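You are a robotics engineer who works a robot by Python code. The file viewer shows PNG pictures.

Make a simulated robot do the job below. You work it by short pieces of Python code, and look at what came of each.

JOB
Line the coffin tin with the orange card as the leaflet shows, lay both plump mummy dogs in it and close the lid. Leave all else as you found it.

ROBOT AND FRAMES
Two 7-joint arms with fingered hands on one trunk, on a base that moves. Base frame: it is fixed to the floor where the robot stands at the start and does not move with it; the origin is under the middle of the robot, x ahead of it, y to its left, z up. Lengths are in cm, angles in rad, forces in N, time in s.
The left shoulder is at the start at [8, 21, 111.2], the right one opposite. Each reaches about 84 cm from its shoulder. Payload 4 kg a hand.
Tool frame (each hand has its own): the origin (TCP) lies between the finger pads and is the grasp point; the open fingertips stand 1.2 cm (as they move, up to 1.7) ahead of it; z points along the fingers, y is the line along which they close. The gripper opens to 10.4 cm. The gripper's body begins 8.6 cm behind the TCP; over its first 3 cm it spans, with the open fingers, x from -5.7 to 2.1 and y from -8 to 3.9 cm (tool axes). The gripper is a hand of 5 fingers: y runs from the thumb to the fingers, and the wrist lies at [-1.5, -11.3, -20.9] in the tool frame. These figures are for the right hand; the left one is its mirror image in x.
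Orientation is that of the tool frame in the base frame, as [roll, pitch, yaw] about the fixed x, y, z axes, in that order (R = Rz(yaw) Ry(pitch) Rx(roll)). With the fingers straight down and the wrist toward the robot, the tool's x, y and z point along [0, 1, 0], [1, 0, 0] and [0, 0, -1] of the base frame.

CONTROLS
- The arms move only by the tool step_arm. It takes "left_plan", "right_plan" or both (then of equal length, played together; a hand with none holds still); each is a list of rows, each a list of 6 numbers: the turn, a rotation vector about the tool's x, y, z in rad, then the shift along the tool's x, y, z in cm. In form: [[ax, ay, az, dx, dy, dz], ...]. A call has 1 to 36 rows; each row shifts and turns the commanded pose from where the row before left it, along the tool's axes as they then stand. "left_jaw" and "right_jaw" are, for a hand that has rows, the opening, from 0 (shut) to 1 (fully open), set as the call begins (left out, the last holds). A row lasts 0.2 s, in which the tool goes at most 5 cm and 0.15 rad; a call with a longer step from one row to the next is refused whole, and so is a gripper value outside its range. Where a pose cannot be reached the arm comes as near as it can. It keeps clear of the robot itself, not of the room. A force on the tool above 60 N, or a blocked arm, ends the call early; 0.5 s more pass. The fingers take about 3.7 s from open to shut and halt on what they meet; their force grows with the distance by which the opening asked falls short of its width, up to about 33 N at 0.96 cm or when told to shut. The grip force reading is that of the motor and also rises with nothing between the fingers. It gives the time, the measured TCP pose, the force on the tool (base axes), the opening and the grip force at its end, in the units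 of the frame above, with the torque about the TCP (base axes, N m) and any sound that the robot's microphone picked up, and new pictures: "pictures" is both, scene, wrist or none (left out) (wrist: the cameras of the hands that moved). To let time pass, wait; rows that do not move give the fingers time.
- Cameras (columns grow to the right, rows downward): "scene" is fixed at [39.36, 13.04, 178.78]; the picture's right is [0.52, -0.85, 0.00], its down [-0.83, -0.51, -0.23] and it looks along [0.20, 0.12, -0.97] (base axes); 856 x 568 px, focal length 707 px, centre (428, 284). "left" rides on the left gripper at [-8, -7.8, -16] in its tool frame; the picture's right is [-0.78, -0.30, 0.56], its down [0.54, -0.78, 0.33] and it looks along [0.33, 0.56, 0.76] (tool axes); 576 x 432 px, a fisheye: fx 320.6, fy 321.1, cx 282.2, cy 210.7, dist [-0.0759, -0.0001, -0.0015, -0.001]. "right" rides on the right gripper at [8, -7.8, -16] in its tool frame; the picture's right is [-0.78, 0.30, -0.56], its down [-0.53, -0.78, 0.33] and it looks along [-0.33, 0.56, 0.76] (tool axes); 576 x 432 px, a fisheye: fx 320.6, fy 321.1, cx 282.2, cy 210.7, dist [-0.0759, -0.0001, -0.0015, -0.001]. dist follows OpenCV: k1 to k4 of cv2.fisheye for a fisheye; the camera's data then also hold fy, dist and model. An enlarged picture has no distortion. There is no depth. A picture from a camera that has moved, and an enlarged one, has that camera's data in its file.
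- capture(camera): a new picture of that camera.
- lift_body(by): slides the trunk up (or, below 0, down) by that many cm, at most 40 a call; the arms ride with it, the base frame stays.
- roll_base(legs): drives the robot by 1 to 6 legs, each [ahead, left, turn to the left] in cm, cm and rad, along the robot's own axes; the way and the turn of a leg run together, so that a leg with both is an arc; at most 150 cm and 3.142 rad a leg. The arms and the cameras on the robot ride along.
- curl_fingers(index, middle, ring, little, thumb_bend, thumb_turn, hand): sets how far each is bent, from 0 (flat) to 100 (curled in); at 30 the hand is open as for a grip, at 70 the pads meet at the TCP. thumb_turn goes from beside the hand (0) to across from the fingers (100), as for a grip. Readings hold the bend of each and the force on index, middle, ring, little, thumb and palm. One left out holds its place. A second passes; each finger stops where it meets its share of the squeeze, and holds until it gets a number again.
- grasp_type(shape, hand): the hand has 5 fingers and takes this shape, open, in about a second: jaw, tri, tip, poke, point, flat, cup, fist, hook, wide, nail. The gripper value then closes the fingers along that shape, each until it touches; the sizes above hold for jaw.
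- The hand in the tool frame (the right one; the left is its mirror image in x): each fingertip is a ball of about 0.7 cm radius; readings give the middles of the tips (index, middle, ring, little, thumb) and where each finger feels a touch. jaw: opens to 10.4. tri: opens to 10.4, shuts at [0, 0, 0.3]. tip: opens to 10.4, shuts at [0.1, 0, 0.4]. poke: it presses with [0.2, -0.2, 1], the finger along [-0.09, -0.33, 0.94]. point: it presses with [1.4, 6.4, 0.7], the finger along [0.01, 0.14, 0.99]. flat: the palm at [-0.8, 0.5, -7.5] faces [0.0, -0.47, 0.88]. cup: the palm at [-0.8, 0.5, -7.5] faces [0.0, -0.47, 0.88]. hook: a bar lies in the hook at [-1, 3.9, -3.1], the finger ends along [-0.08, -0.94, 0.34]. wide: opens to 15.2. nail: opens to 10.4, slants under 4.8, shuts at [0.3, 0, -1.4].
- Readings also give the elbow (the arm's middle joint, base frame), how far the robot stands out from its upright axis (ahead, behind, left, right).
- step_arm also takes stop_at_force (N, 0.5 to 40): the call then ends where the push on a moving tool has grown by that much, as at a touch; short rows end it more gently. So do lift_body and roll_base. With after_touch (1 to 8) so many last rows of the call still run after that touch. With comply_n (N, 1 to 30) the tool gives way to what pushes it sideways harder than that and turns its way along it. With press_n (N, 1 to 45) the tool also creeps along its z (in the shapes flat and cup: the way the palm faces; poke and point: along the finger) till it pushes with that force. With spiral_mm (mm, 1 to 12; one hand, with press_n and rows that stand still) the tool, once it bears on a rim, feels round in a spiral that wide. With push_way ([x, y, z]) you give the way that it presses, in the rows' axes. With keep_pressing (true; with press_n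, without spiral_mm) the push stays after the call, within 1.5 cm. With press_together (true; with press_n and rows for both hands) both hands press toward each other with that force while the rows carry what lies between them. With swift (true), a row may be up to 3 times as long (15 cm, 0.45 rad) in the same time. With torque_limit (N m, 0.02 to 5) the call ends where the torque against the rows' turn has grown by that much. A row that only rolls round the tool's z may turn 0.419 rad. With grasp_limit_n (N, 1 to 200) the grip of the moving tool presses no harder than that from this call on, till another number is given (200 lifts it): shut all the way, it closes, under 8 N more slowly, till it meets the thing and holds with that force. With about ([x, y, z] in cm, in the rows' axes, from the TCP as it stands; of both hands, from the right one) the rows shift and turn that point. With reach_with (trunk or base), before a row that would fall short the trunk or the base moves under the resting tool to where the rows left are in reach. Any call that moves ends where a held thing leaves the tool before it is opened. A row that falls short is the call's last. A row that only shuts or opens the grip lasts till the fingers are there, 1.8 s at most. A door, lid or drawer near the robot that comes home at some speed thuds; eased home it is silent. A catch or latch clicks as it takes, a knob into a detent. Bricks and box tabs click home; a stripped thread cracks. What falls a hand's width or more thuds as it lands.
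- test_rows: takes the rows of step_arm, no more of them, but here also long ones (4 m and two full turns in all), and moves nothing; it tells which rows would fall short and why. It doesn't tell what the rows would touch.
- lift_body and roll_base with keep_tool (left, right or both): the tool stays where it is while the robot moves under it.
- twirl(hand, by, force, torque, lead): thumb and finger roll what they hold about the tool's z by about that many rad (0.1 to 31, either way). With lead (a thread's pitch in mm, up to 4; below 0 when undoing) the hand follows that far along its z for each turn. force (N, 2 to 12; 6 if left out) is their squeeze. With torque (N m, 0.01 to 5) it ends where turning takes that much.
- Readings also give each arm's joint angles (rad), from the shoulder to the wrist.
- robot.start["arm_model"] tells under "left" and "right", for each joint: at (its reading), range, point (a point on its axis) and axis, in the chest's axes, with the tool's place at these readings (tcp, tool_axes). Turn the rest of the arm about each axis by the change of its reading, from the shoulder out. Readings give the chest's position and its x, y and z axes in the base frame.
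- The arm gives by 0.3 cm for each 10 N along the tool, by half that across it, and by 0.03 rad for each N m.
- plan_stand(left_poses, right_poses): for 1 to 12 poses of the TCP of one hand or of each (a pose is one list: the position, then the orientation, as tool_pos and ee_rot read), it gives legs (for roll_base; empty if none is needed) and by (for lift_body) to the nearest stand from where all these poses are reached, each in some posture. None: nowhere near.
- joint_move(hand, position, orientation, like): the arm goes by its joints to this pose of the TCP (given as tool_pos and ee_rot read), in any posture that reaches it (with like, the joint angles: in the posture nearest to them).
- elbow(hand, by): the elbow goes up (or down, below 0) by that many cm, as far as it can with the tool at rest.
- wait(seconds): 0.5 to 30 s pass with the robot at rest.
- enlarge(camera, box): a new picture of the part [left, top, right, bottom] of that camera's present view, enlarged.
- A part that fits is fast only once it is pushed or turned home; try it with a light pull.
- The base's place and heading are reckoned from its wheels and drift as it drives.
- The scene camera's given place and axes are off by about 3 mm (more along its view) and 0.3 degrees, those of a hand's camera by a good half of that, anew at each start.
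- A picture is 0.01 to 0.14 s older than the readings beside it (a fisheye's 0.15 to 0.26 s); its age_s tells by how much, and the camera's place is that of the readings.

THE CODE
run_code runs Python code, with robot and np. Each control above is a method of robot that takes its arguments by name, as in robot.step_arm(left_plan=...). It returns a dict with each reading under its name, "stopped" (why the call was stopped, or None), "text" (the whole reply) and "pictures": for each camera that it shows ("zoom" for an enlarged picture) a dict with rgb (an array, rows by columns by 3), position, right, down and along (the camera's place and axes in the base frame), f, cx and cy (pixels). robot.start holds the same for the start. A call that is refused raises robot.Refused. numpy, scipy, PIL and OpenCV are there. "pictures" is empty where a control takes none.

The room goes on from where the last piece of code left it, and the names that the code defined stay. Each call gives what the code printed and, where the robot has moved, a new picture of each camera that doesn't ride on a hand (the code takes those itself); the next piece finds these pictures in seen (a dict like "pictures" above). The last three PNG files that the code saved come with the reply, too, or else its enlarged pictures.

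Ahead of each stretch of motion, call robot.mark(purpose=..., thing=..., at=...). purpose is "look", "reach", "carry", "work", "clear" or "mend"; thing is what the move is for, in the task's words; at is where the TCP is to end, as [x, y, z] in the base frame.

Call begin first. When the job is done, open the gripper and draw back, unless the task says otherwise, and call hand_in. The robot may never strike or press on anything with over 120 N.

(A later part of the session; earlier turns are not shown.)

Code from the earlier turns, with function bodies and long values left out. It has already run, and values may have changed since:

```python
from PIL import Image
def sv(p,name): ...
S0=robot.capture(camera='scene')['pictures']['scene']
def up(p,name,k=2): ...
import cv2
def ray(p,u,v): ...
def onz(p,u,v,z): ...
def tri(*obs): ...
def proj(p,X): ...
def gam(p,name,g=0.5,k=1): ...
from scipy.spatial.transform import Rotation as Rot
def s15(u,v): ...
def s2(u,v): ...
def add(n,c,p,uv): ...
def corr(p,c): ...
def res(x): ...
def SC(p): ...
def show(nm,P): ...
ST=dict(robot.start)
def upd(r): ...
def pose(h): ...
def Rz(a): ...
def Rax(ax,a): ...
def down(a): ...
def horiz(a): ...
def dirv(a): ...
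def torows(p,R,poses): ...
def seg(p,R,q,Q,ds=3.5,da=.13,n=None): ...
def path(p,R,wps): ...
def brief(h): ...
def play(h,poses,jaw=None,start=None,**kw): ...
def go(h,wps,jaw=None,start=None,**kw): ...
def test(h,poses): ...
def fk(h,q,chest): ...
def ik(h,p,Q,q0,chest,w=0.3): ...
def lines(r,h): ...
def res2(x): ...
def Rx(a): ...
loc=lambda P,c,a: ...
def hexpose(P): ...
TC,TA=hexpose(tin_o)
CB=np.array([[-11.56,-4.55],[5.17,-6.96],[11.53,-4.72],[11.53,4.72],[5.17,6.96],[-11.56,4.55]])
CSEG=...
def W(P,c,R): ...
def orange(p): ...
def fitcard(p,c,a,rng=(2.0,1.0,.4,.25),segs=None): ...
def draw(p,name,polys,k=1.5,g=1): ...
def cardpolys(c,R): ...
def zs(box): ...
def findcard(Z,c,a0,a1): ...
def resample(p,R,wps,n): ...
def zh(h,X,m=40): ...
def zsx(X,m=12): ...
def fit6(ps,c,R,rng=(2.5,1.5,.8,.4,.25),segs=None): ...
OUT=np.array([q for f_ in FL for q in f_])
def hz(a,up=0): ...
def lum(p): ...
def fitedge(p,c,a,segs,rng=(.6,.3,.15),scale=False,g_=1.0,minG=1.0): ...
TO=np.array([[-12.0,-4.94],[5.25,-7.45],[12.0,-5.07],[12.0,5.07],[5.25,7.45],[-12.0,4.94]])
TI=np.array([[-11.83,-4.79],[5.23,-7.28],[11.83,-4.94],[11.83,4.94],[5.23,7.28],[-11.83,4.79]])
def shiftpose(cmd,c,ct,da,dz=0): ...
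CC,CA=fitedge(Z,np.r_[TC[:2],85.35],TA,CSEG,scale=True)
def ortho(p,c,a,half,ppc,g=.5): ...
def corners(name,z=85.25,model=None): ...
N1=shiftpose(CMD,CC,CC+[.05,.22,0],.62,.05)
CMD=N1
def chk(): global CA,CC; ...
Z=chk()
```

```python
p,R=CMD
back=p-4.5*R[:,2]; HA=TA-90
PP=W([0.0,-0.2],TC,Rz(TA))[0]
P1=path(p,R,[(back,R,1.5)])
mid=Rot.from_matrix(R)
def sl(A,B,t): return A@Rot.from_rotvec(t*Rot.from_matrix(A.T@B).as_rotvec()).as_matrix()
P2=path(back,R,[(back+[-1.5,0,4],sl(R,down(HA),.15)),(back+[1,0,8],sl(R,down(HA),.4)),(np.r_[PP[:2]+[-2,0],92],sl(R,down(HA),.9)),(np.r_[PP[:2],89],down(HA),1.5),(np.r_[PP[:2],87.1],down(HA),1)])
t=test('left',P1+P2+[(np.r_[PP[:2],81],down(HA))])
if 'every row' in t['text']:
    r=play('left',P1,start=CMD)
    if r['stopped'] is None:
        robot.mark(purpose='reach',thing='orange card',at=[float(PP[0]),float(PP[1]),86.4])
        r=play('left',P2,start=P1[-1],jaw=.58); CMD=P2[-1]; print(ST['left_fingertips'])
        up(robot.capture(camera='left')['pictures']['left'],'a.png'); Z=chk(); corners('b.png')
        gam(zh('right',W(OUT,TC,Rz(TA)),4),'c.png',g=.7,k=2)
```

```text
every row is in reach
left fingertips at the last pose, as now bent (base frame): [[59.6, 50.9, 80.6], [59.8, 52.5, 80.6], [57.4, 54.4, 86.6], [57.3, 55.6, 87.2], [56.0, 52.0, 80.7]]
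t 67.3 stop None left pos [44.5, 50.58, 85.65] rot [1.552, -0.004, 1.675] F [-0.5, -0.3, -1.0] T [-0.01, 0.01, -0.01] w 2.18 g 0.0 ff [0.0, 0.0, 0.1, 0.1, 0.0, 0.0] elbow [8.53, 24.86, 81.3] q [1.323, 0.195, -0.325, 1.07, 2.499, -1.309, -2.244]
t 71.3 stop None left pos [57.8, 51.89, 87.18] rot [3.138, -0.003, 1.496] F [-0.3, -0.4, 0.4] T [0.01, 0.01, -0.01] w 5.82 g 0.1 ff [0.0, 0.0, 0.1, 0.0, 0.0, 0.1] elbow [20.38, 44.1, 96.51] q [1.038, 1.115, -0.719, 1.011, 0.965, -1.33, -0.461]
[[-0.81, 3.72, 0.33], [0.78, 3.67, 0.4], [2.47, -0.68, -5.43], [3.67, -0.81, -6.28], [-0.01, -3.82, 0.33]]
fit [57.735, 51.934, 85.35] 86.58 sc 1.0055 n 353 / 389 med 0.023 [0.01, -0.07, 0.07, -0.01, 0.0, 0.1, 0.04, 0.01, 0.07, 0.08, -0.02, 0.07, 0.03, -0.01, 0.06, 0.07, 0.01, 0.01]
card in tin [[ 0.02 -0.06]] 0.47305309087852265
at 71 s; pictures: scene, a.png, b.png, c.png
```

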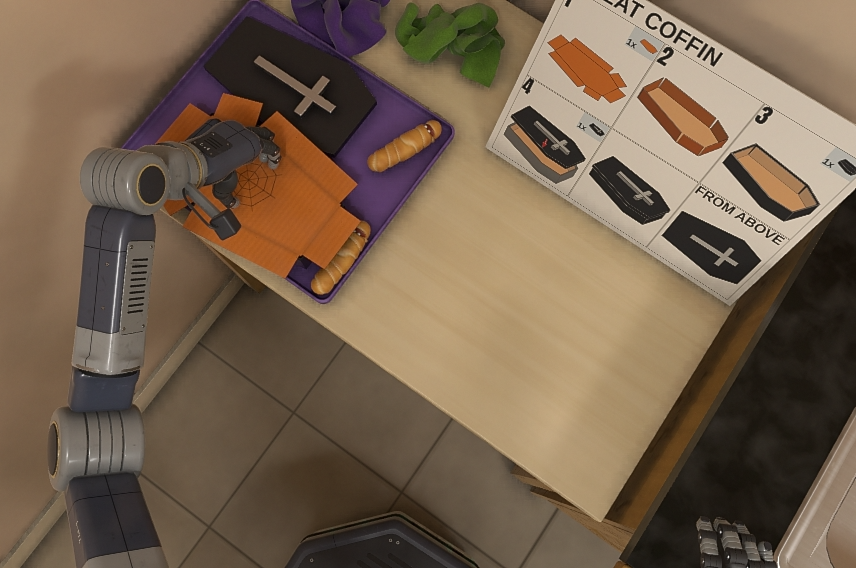

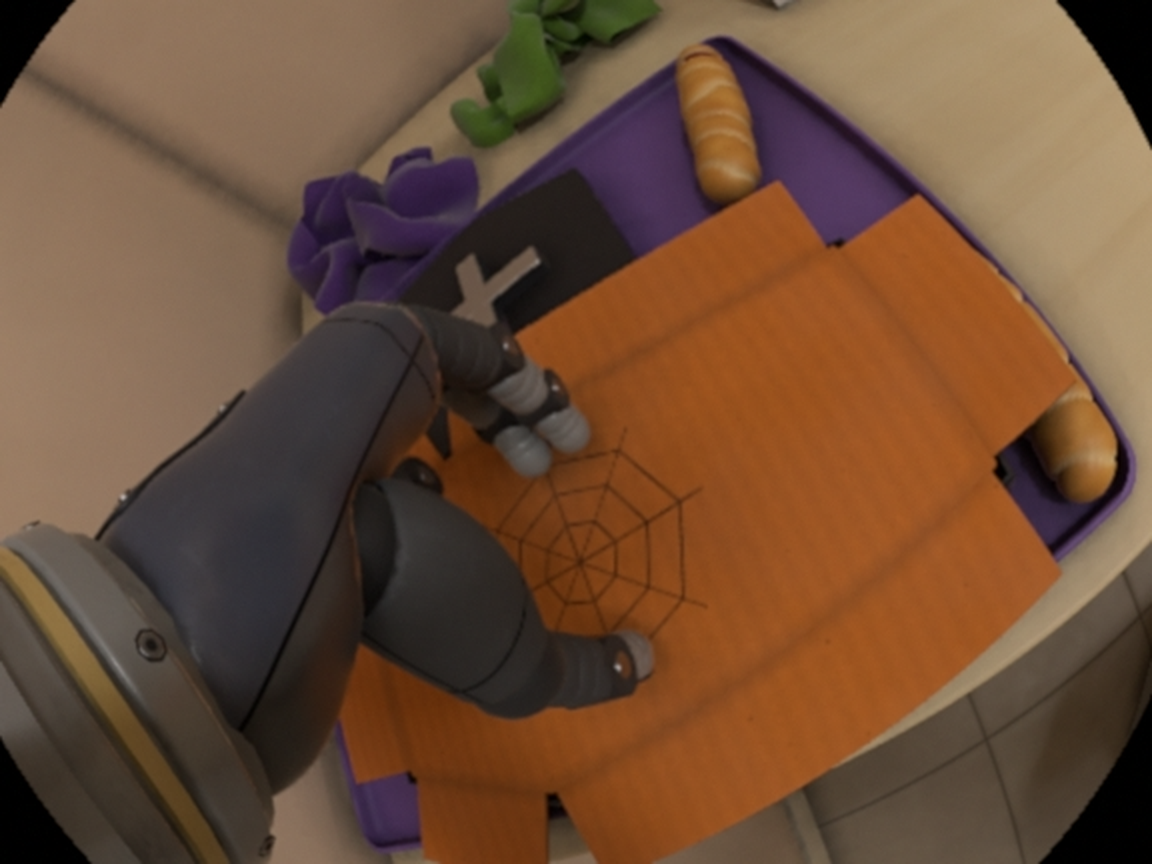

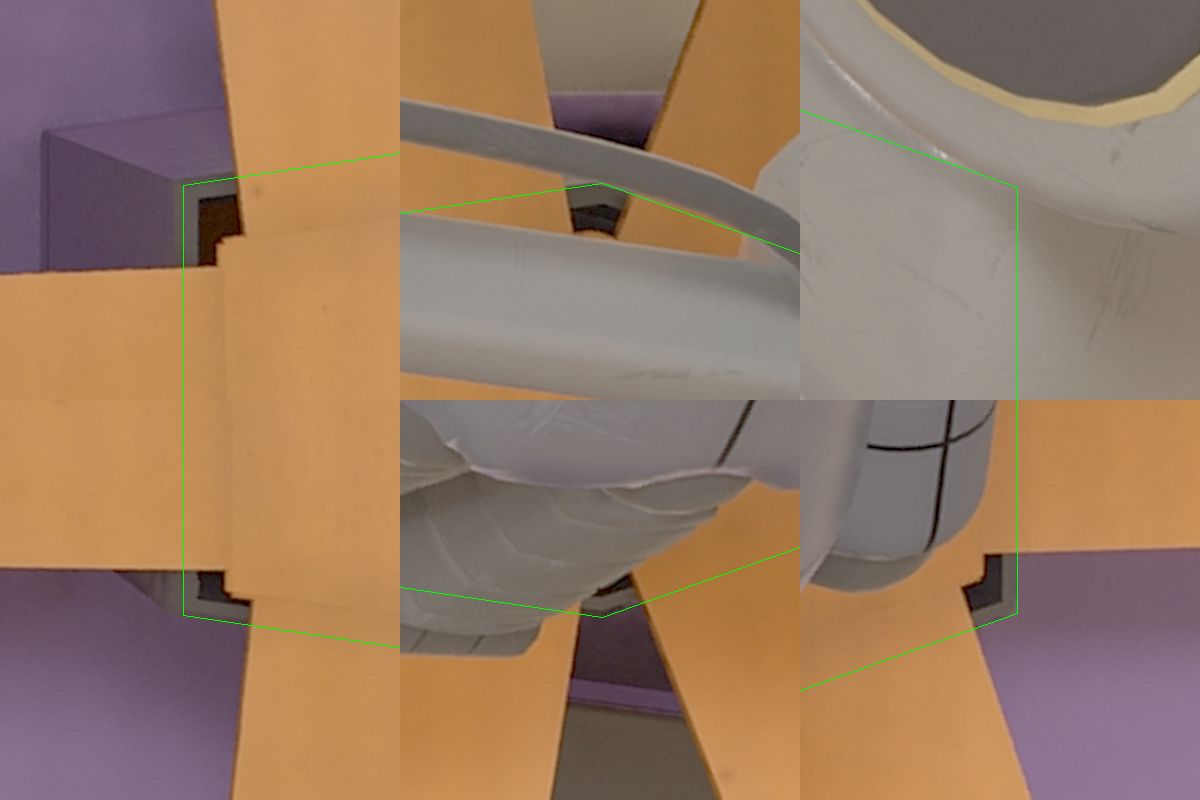

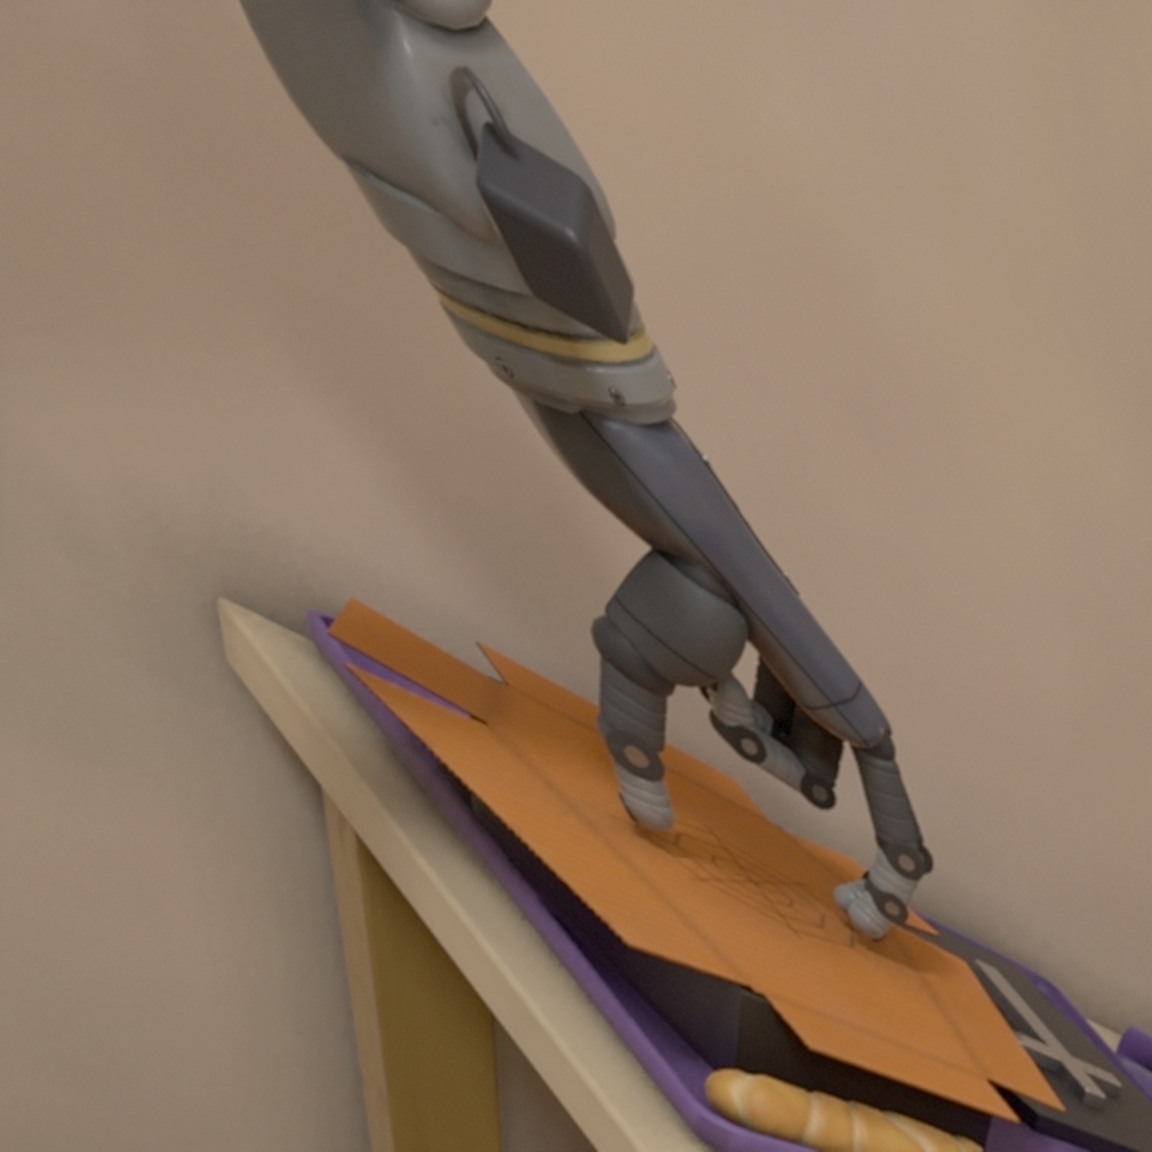

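```python
robot.mark(purpose='work',thing='orange card',at=[float(PP[0]),float(PP[1]),82.0])
N1=(np.r_[PP[:2],85.3],down(HA))
r=play('left',seg(*CMD,*N1,ds=.2),start=CMD,stop_at_force=15); CMD=N1 if r['stopped'] is None else pose('left')
print(ST['left_fingertips'],ST.get('left_touch'))
def look():
    up(robot.capture(camera='left')['pictures']['left'],'a.png'); corners('b.png'); gam(zh('right',W(OUT,TC,Rz(TA)),4),'c.png',g=.7,k=2)
look()
```

```text
t 73.9 stop stopped in row 9 (left hand): the force on the tool changed by as much as was asked; the commanded pose now lies on the row's line, as far along as the tool got left pos [57.76, 51.97, 86.63] rot [3.133, -0.011, 1.498] F [0.7, 0.4, 3.4] T [0.04, -0.09, 0.01] w 5.95 g 0.0 ff [0.0, 2.5, 0.0, 0.1, 0.7, 0.1] elbow [19.87, 44.27, 96.42] q [1.035, 1.101, -0.716, 1.011, 0.955, -1.312, -0.471]
[[-0.89, 3.69, 0.37], [0.79, 3.59, 0.44], [2.47, -0.68, -5.43], [3.67, -0.81, -6.28], [-0.01, -3.82, 0.33]] [None, [0.97, 3.72, 1.2], None, None, [-0.42, -4.26, 1.13]]
at 74 s; pictures: scene, a.png, b.png, c.png
```

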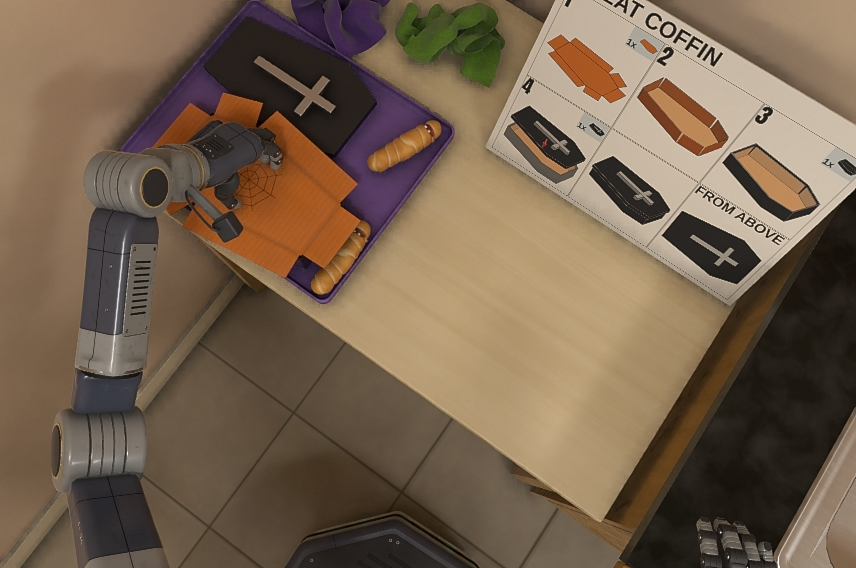

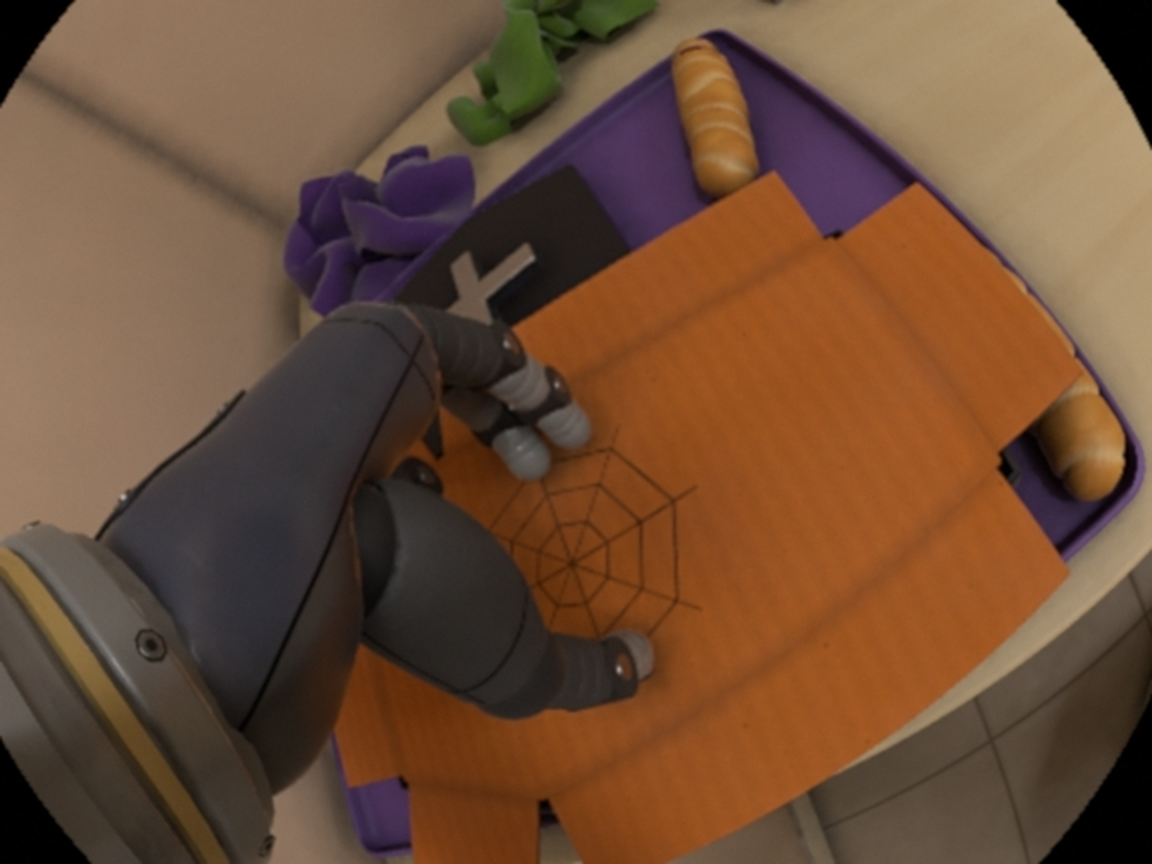

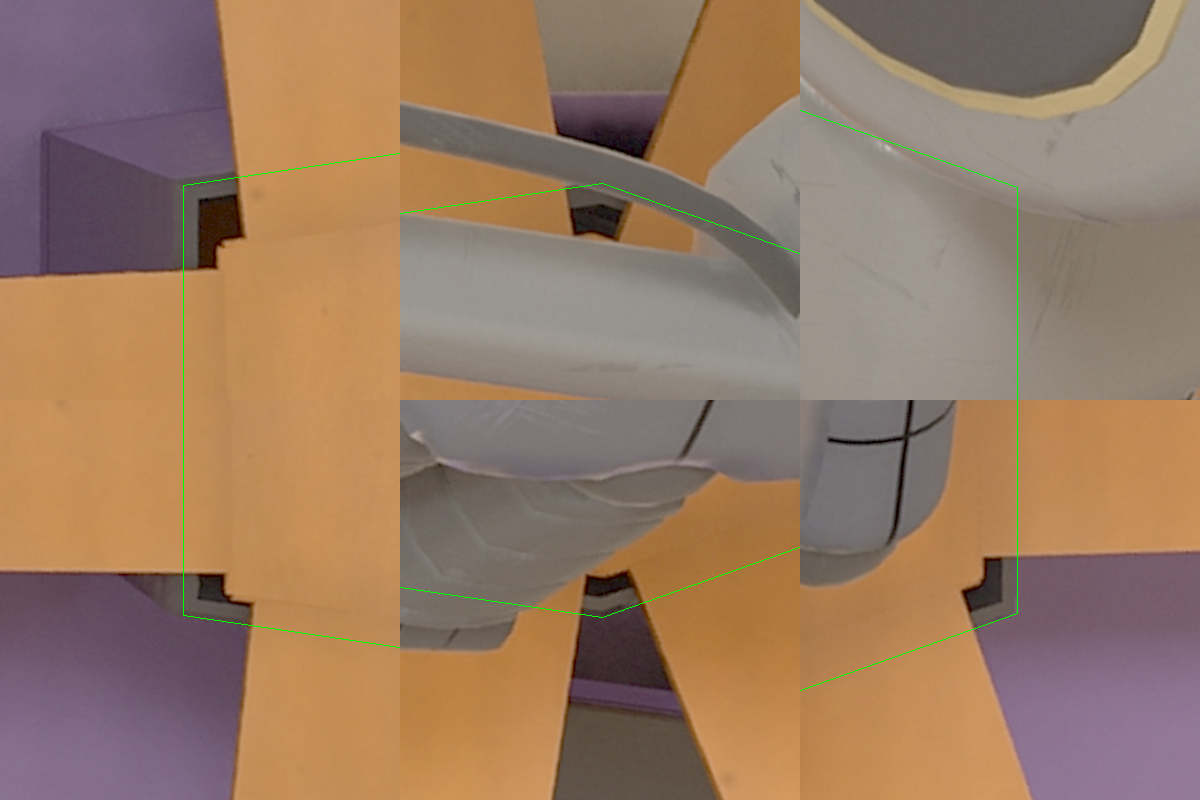

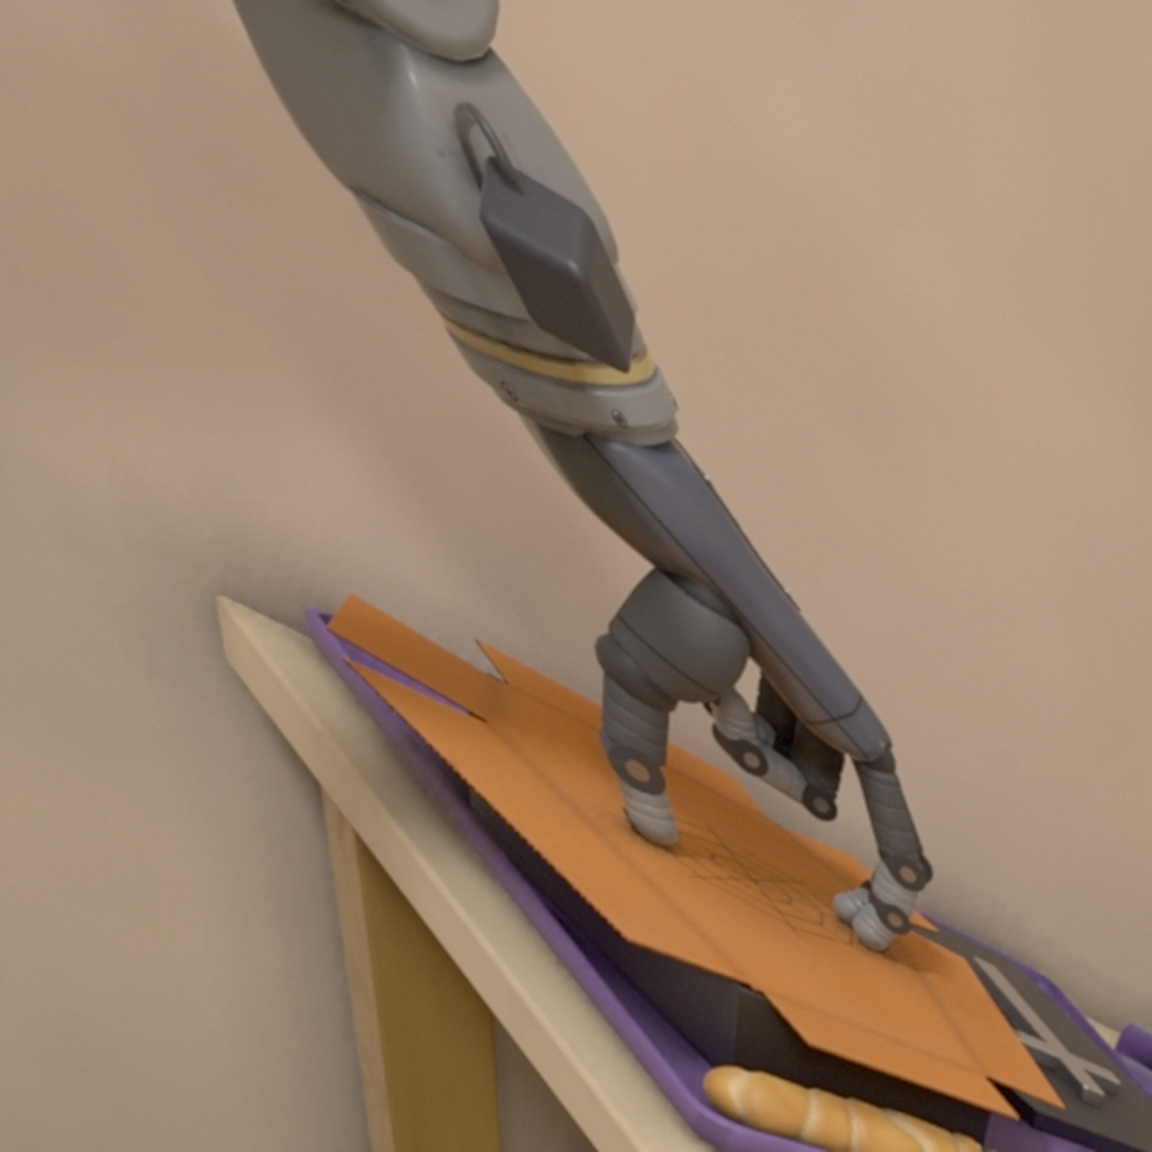

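```python
r=upd(robot.step_arm(left_plan=[[0,0,0,0,-.02,.2]]*7+[[0]*6]*2)); lines(r,'left'); look()
```

```text
clock: 76.1
left_tool_pos: [57.9, 51.76, 86.51]
left_ee_rot: [3.134, -0.012, 1.502]
left_wrist_force: [3.1, 0.8, 21.4]
left_mean force: [1.95, 1.47, 23.01]
left_wrist_torque: [0.0, 0.42, 0.07]
left_grip_width: 6.04
left_grasp_force: 0.1
left_shape: tri
left_bend: [47.0, 47.0, 95.0, 96.0, 47.0, 100.0]
left_finger forces: [2.4, 3.8, 0.1, 0.0, 16.3, 0.0]
left_fingertips: [[-0.89, 3.69, 0.37], [0.78, 3.72, 0.39], [2.47, -0.68, -5.43], [3.67, -0.81, -6.28], [-0.01, -3.82, 0.33]]
left_touch: [[-1.25, 3.97, 1.14], [1.02, 3.65, 1.2], -, -, [-0.28, -4.34, 1.18]]
left_joint angles: [1.028, 1.101, -0.714, 0.997, 0.949, -1.307, -0.473]
left_elbow: [20.6, 44.13, 96.23]
left joints allow a turn about the tool's z of: [0.698, -2.269]
robot x, y, heading: [-0.28, -0.06, 0.003]
chest position: [0.04, -0.15, 111.25]
at 76 s; pictures: scene, a.png, b.png, c.png
```

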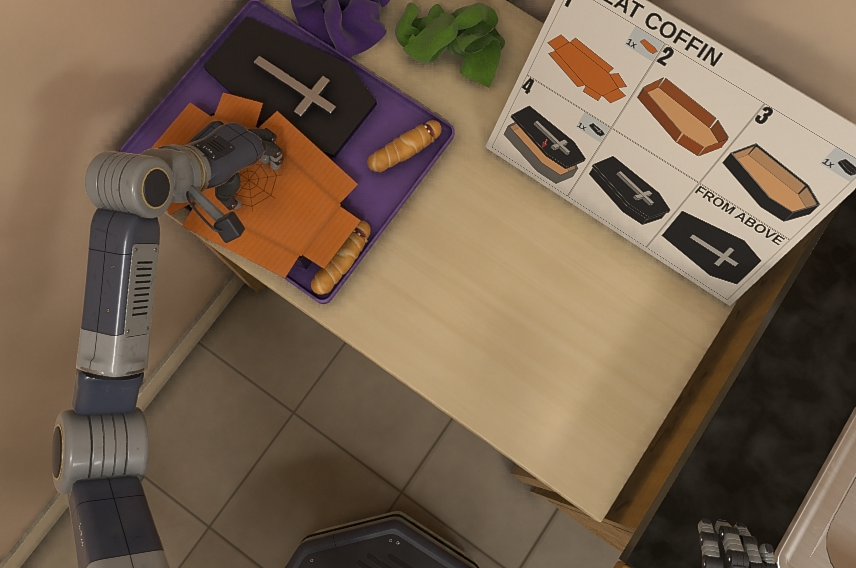

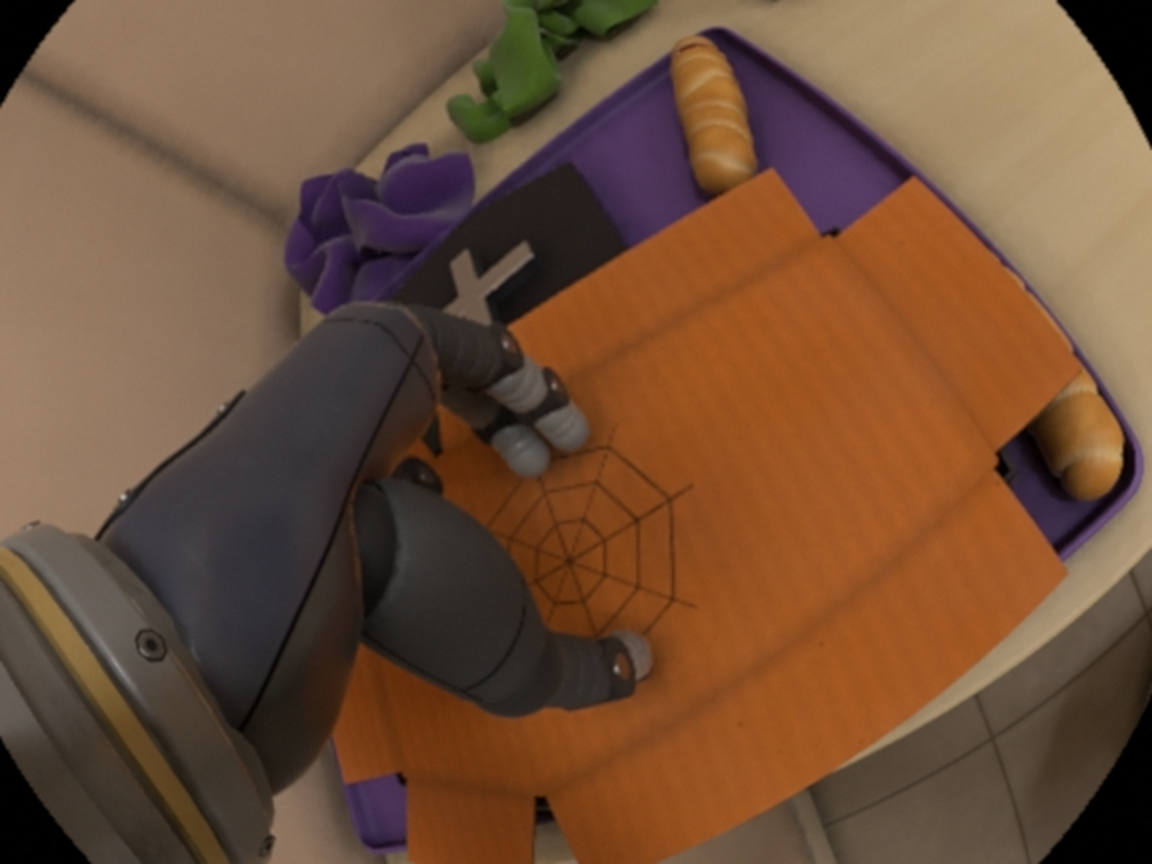

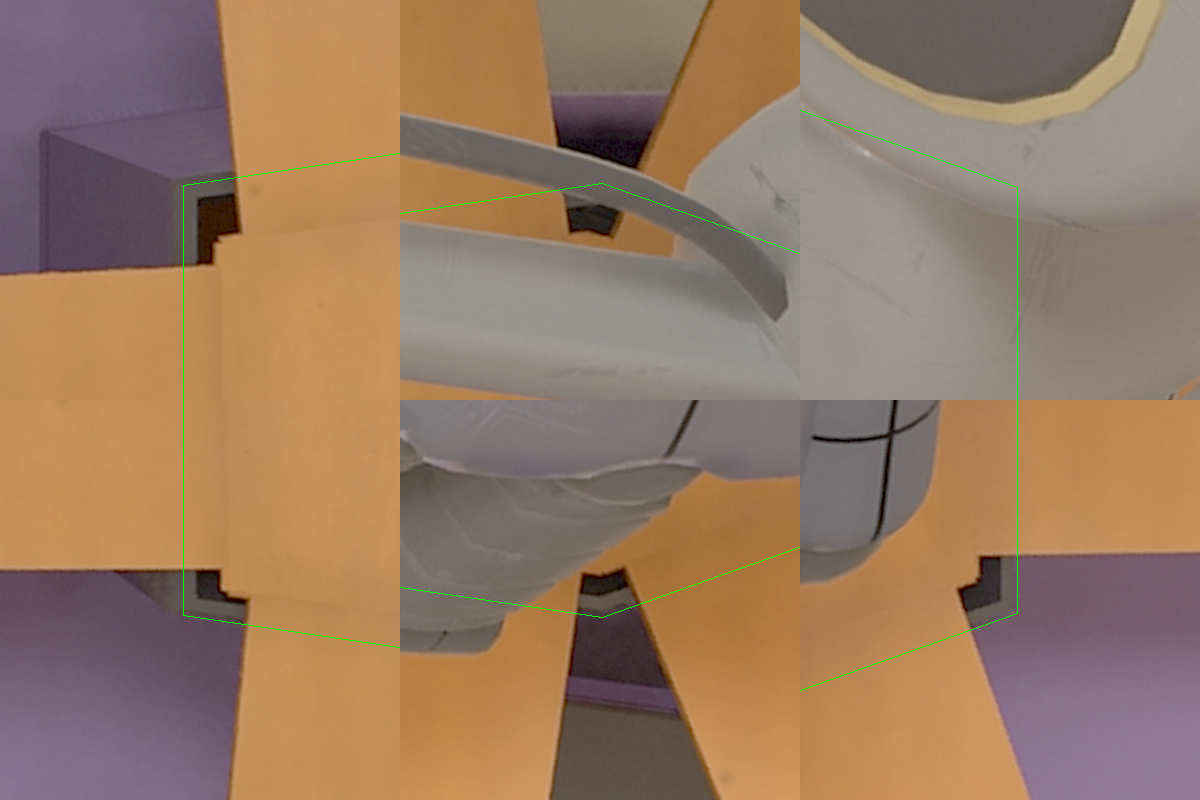

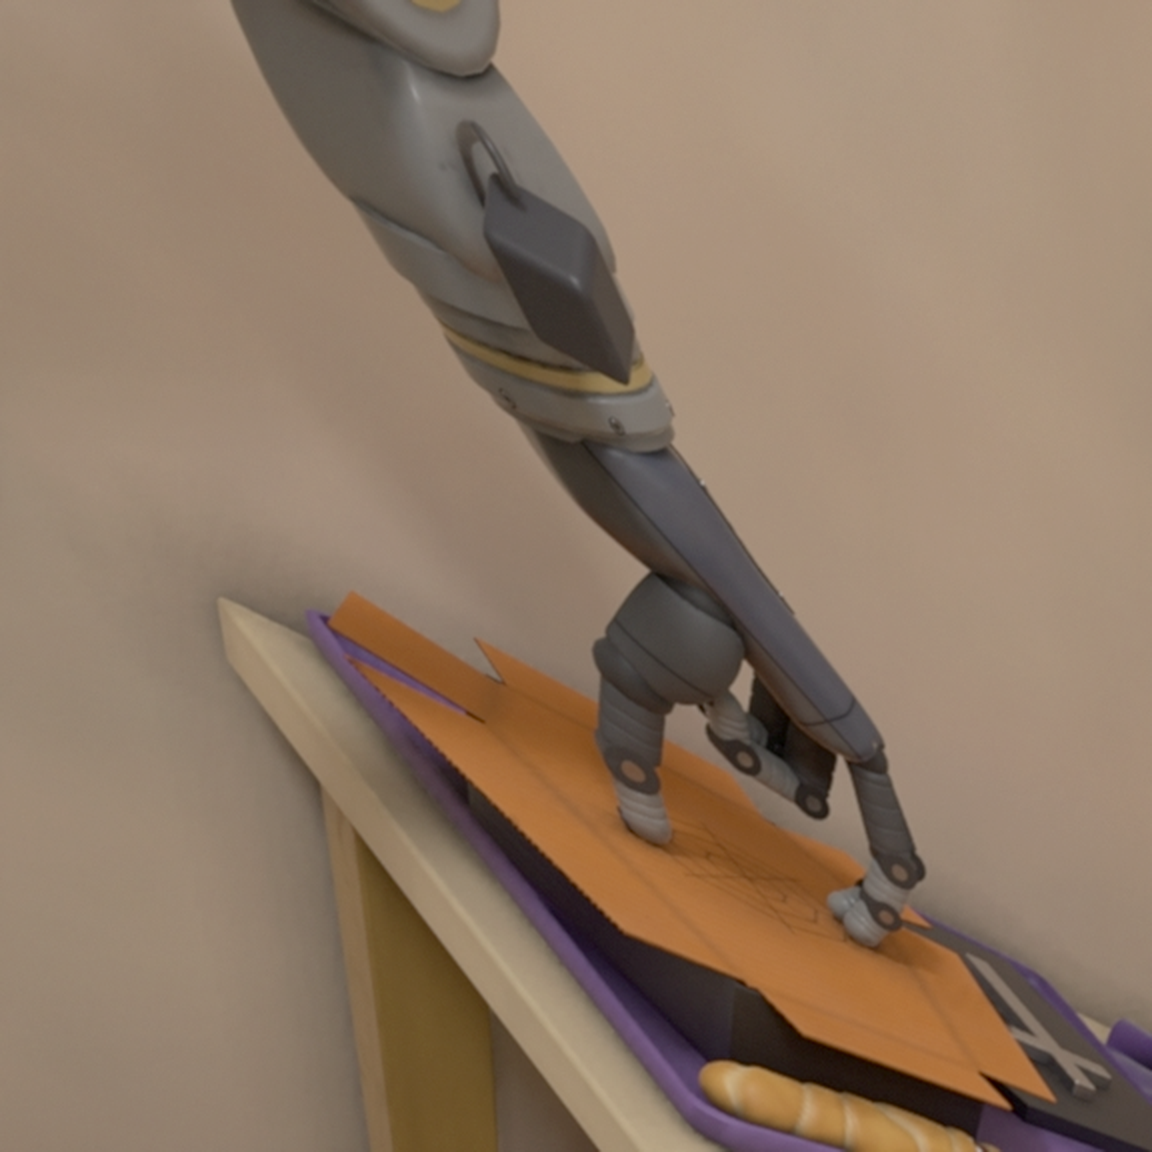

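```python
robot.mark(purpose='mend',thing='orange card',at=[57.9,51.8,88.5])
p,R=pose('left')
r=upd(robot.step_arm(left_plan=[[0,0,0,0,0.03,-.5]]*3+[[0,0,0,0,0,-.9]]*2)); brief('left')
r=upd(robot.grasp_type(shape='jaw',hand='left')); brief('left'); print(ST['left_fingertips'])
p,R=pose('left'); PF=(p,R)
ZF=zh('right',W(np.array([[0,-7,1],[0,7,1],[0,-7,-9],[0,7,-9]]),p,R),2)
grid=[(W(np.array([[0,y,2],[0,y,-10]]),p,R),(0,255,0),False) for y in range(-8,9,2)]+[(W(np.array([[0,-8,z],[0,8,z]]),p,R),(0,255,0),False) for z in range(-10,3,2)]
draw(ZF,'c.png',grid,k=2,g=.6); Z=chk()
```

```text
t 77.6 stop None left pos [57.61, 51.82, 88.32] rot [3.139, -0.001, 1.501] F [0.1, -0.1, 0.2] T [0.01, -0.03, 0.01] w 5.82 g 0.1 ff [0.1, 0.0, 0.0, 0.0, 0.1, 0.0] elbow [20.47, 44.6, 97.1] q [1.031, 1.127, -0.696, 1.021, 0.956, -1.36, -0.45]
t 78.5 stop None left pos [57.57, 51.92, 88.32] rot [3.141, -0.001, 1.501] F [0.9, -0.3, -1.1] T [0.0, -0.01, 0.01] w 10.16 g 0.1 ff [0.0, 0.1, 0.1, 0.1, 0.0, 0.0] elbow [20.37, 44.32, 96.73] q [1.031, 1.127, -0.696, 1.019, 0.956, -1.36, -0.452]
[[-0.62, 5.7, 0.22], [1.1, 5.87, 0.4], [2.82, 5.1, 0.2], [4.38, 4.76, -1.54], [-0.07, -5.89, 0.24]]
fit [57.749, 51.968, 85.35] 86.52 sc 1.0066 n 347 / 389 med 0.028 [0.03, -0.04, 0.05, 0.03, 0.01, 0.03, 0.07, -0.0, 0.02, 0.07, -0.1, 0.09, 0.07, -0.03, 0.11, 0.02, 0.01, 0.05]
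card in tin [[ 0.05 -0.07]] 0.4069907776771231
at 78 s; pictures: scene, c.png
```

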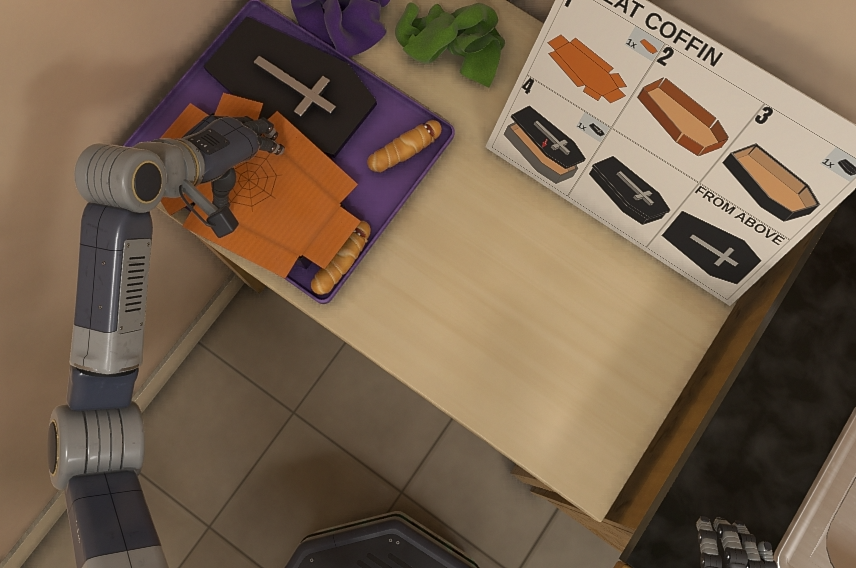

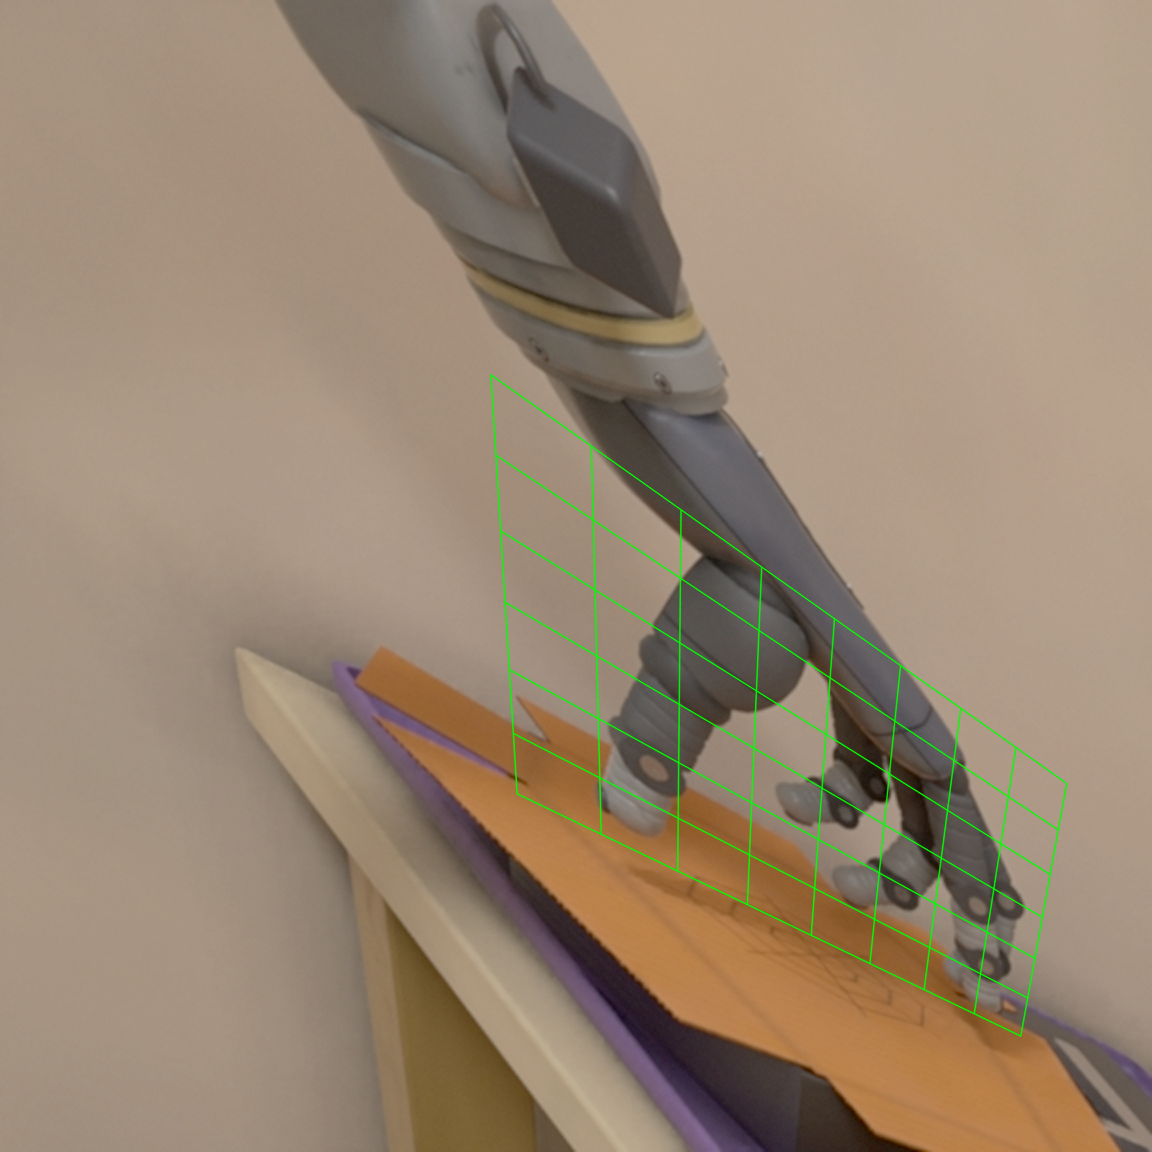

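```python
for z in (25,30,35): print([onz(SC(S0),*q,z)[:2] for q in [(305,540),(400,513),(475,562)]])
ZC=85.42
EDG={'farlong':(0,1),'farshort':(1,2),'head':(2,3),'nearshort':(3,4),'nearlong':(4,5),'foot':(5,0)}
def crease(nm,t):
    i,j=EDG[nm];A=W(CB[i],np.r_[CC[:2],ZC],Rz(CA))[0];B=W(CB[j],np.r_[CC[:2],ZC],Rz(CA))[0];d=(B-A)/np.linalg.norm(B-A)
    return A+d*t,np.array([d[1],-d[0],0])
UP=np.array([0,0,1.])
def foldpose(O,U,inner,ui,hi,sep,phi):
    ph=np.radians(phi);e=U*np.cos(ph)-UP*np.sin(ph);z=-U*np.sin(ph)-UP*np.cos(ph)
    y=e if inner=='thumb' else -e
    return O+U*ui+UP*hi+e*sep/2-z*0.33,np.stack([np.cross(y,z),y,z],1)
def foldkeys(nm,t,inner):
    O,U=crease(nm,t)
    return [foldpose(O,U,inner,-3.3,.75,7.3,27 if inner=='thumb' else 42),foldpose(O,U,inner,-3.3,.75,3.6,-38)]
seq=foldkeys('farlong',8.5,'thumb')+foldkeys('farshort',2.6,'thumb')+foldkeys('nearshort',3.8,'fing')+foldkeys('nearlong',8,'fing')+[(np.array([58,56,92]),down(40))]+foldkeys('head',4,'thumb')
seq+=[(np.array([55.7,36.5,82]),down(90)),(np.array([60,53,83]),down(-4)),(np.array([75,38,82]),down(64)),(np.array([56,53,83]),down(-4)),(np.array([74.6,58,83]),down(-3.3)),(np.array([66,50,92]),down(-60)),(np.array([59,47,92]),down(-120)),(np.array([57.7,52,87]),down(-183.9))]
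def simseq(seq,ch,q,p,R,h='left'):
    for a,B in seq:
        mx=0;ey=-99
        for a_,B_ in seg(p,R,a,B,6,.25):
            q,e=ik(h,a_,B_,q,ch);mx=max(mx,e);ey=max(ey,fk(h,q,ch)[2][3][1])
        p,R=a,B;print(a,q,round(mx,2),fk(h,q,ch)[2][3],round(ey,1))
    return q
ch=np.array([12.2,15.2,125.3]);q=np.array(ST['left_joint angles']);p,R=pose('left')
for s in np.linspace(0,1,6): q,e=ik('left',p,R,q,np.array([.2,.2,111.3])*(1-s)+ch*s)
print(q,e); simseq(seq,ch,q,p,R)
```

```text
[array([11.18, 23.89]), array([25.94, 10.07]), array([25.89, -8.12])]
[array([12.09, 23.52]), array([26.37, 10.15]), array([26.33, -7.44])]
[array([13.  , 23.16]), array([26.8 , 10.23]), array([26.76, -6.77])]
[ 1.36  0.35 -0.94  1.73  0.56 -1.34 -0.4 ] 0.0020255343771186586
[63.41 48.46 84.81] [ 0.79  0.8  -0.92  1.14  0.65 -1.51 -0.18] 0.0 [ 33.5   51.95 103.75] 51.9
[61.27 48.9  87.54] [ 1.46 -0.02 -0.7   1.57  1.25 -0.99 -1.41] 0.0 [18.53 34.01 95.4 ] 50.9
[64.4  59.23 84.81] [ 0.82  0.89 -0.73  0.88  0.54 -1.45 -0.  ] 0.01 [ 34.39  53.27 105.4 ] 53.3
[62.29 58.63 87.54] [ 1.35 -0.02 -0.62  1.57  1.02 -0.51 -1.09] 0.01 [18.43 34.19 95.4 ] 51.8
[52.6  60.12 83.97] [ 1.55  0.31 -0.49  1.08  1.54 -1.48 -1.77] 0.01 [19.25 43.59 96.28] 43.6
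[54.18 59.45 87.54] [ 1.01  0.8  -0.86  1.21  0.58 -1.78 -0.61] 0.0 [ 29.67  54.38 103.62] 54.4
[52.14 49.61 83.97] [ 1.65 -0.44 -0.39  1.67  1.33 -1.12 -1.82] 0.0 [20.36 21.56 99.01] 51.6
[53.85 49.75 87.54] [ 0.93  0.67 -0.84  1.41  0.5  -1.87  0.03] 0.01 [ 29.32  50.94 100.99] 50.9
[58 56 92] [ 1.11  0.38 -0.81  1.81  0.02 -1.49  0.44] 0.0 [23.17 45.62 97.06] 50.3
[59.17 63.53 84.81] [ 0.9   0.73 -0.52  1.09  0.19 -1.65  1.05] 0.0 [ 30.84  51.21 101.81] 51.2
[59.04 61.35 87.54] [ 0.8   0.42 -1.04  1.26 -0.94 -1.65  1.68] 0.0 [26.71 45.35 97.59] 49.5
[55.7 36.5 82. ] [ 0.31  0.38 -0.84  1.45 -0.32 -1.99  1.93] 0.0 [29.02 40.49 97.04] 44.2
[60 53 83] [ 1.11  0.31 -0.66  1.52  0.51 -1.2  -0.54] 0.0 [22.28 43.33 96.3 ] 43.3
[75 38 82] [ 0.08  0.81 -0.6   0.77 -0.22 -1.43  1.51] 0.0 [ 40.45  38.79 103.5 ] 43.2
[56 53 83] [ 1.09  0.17 -0.49  1.64  0.48 -1.28 -0.68] 0.0 [20.72 39.36 95.5 ] 42.5
[74.6 58.  83. ] [ 0.69  0.8  -0.46  0.77  0.64 -0.95 -0.54] 0.0 [ 35.18  49.69 103.32] 49.7
[66 50 92] [ 0.8   0.84 -0.53  1.05  1.03 -1.64 -1.28] 0.0 [ 34.18  51.96 104.19] 52.0
[59 47 92] [ 0.8   1.02 -0.95  0.94  1.35 -2.   -2.02] 0.0 [ 36.21  55.1  108.74] 55.1
[57.7 52.  87. ] [ 0.72  1.3  -1.78  0.87  1.56 -1.87 -2.99] 1.13 [ 40.64  56.52 117.83] 56.5
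at 78 s; pictures: none, as the robot has not moved
```

```python
def tochest(a,B,bx,by,hd,dz):
    Rm=Rz(-hd);return Rm@(np.array(a,float)-[bx,by,dz]),Rm@B
lidseq=[(np.array([74.6,58,83]),down(-3.3)),(np.array([72,55,92]),down(-15)),(np.array([66,50,92]),down(-60)),(np.array([59,47,91]),down(-120)),(np.array([57.7,52,89]),down(-183.9)),(np.array([57.7,52,86.5]),down(-183.9))]
for (bx,by,hd,dz) in [(13,16,0,14),(13,16,0,24),(13,17,-15,14),(13,17,-15,24),(13,19,-25,14)]:
    p,R=pose('left')
    w=[tochest(a,B,bx,by,hd,dz)+(9,.3) for a,B in lidseq]
    t=robot.test_rows(left_plan=torows(p,R,path(p,R,w))); print((bx,by,hd,dz),len(path(p,R,w)),t['text'].split('\n')[0])
```

```text
(13, 16, 0, 14) 17 every row is in reach
(13, 16, 0, 24) 18 left hand would fall short: row 17, 18 (row 17: joint 7 at its end (1 is at the shoulder); short by 0.7 cm and 0.14 rad; another posture of the arm reaches the last pose; with reach_with the robot looks for a place from which the rows are in reach)
(13, 17, -15, 14) 17 every row is in reach
(13, 17, -15, 24) 18 left hand would fall short: row 18 (row 18: joint 7 at its end (1 is at the shoulder); short by 2.1 cm and 0.0 rad; another posture of the arm reaches the last pose; with reach_with the robot looks for a place from which the rows are in reach)
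(13, 19, -25, 14) 18 every row is in reach
at 78 s; pictures: scene
```

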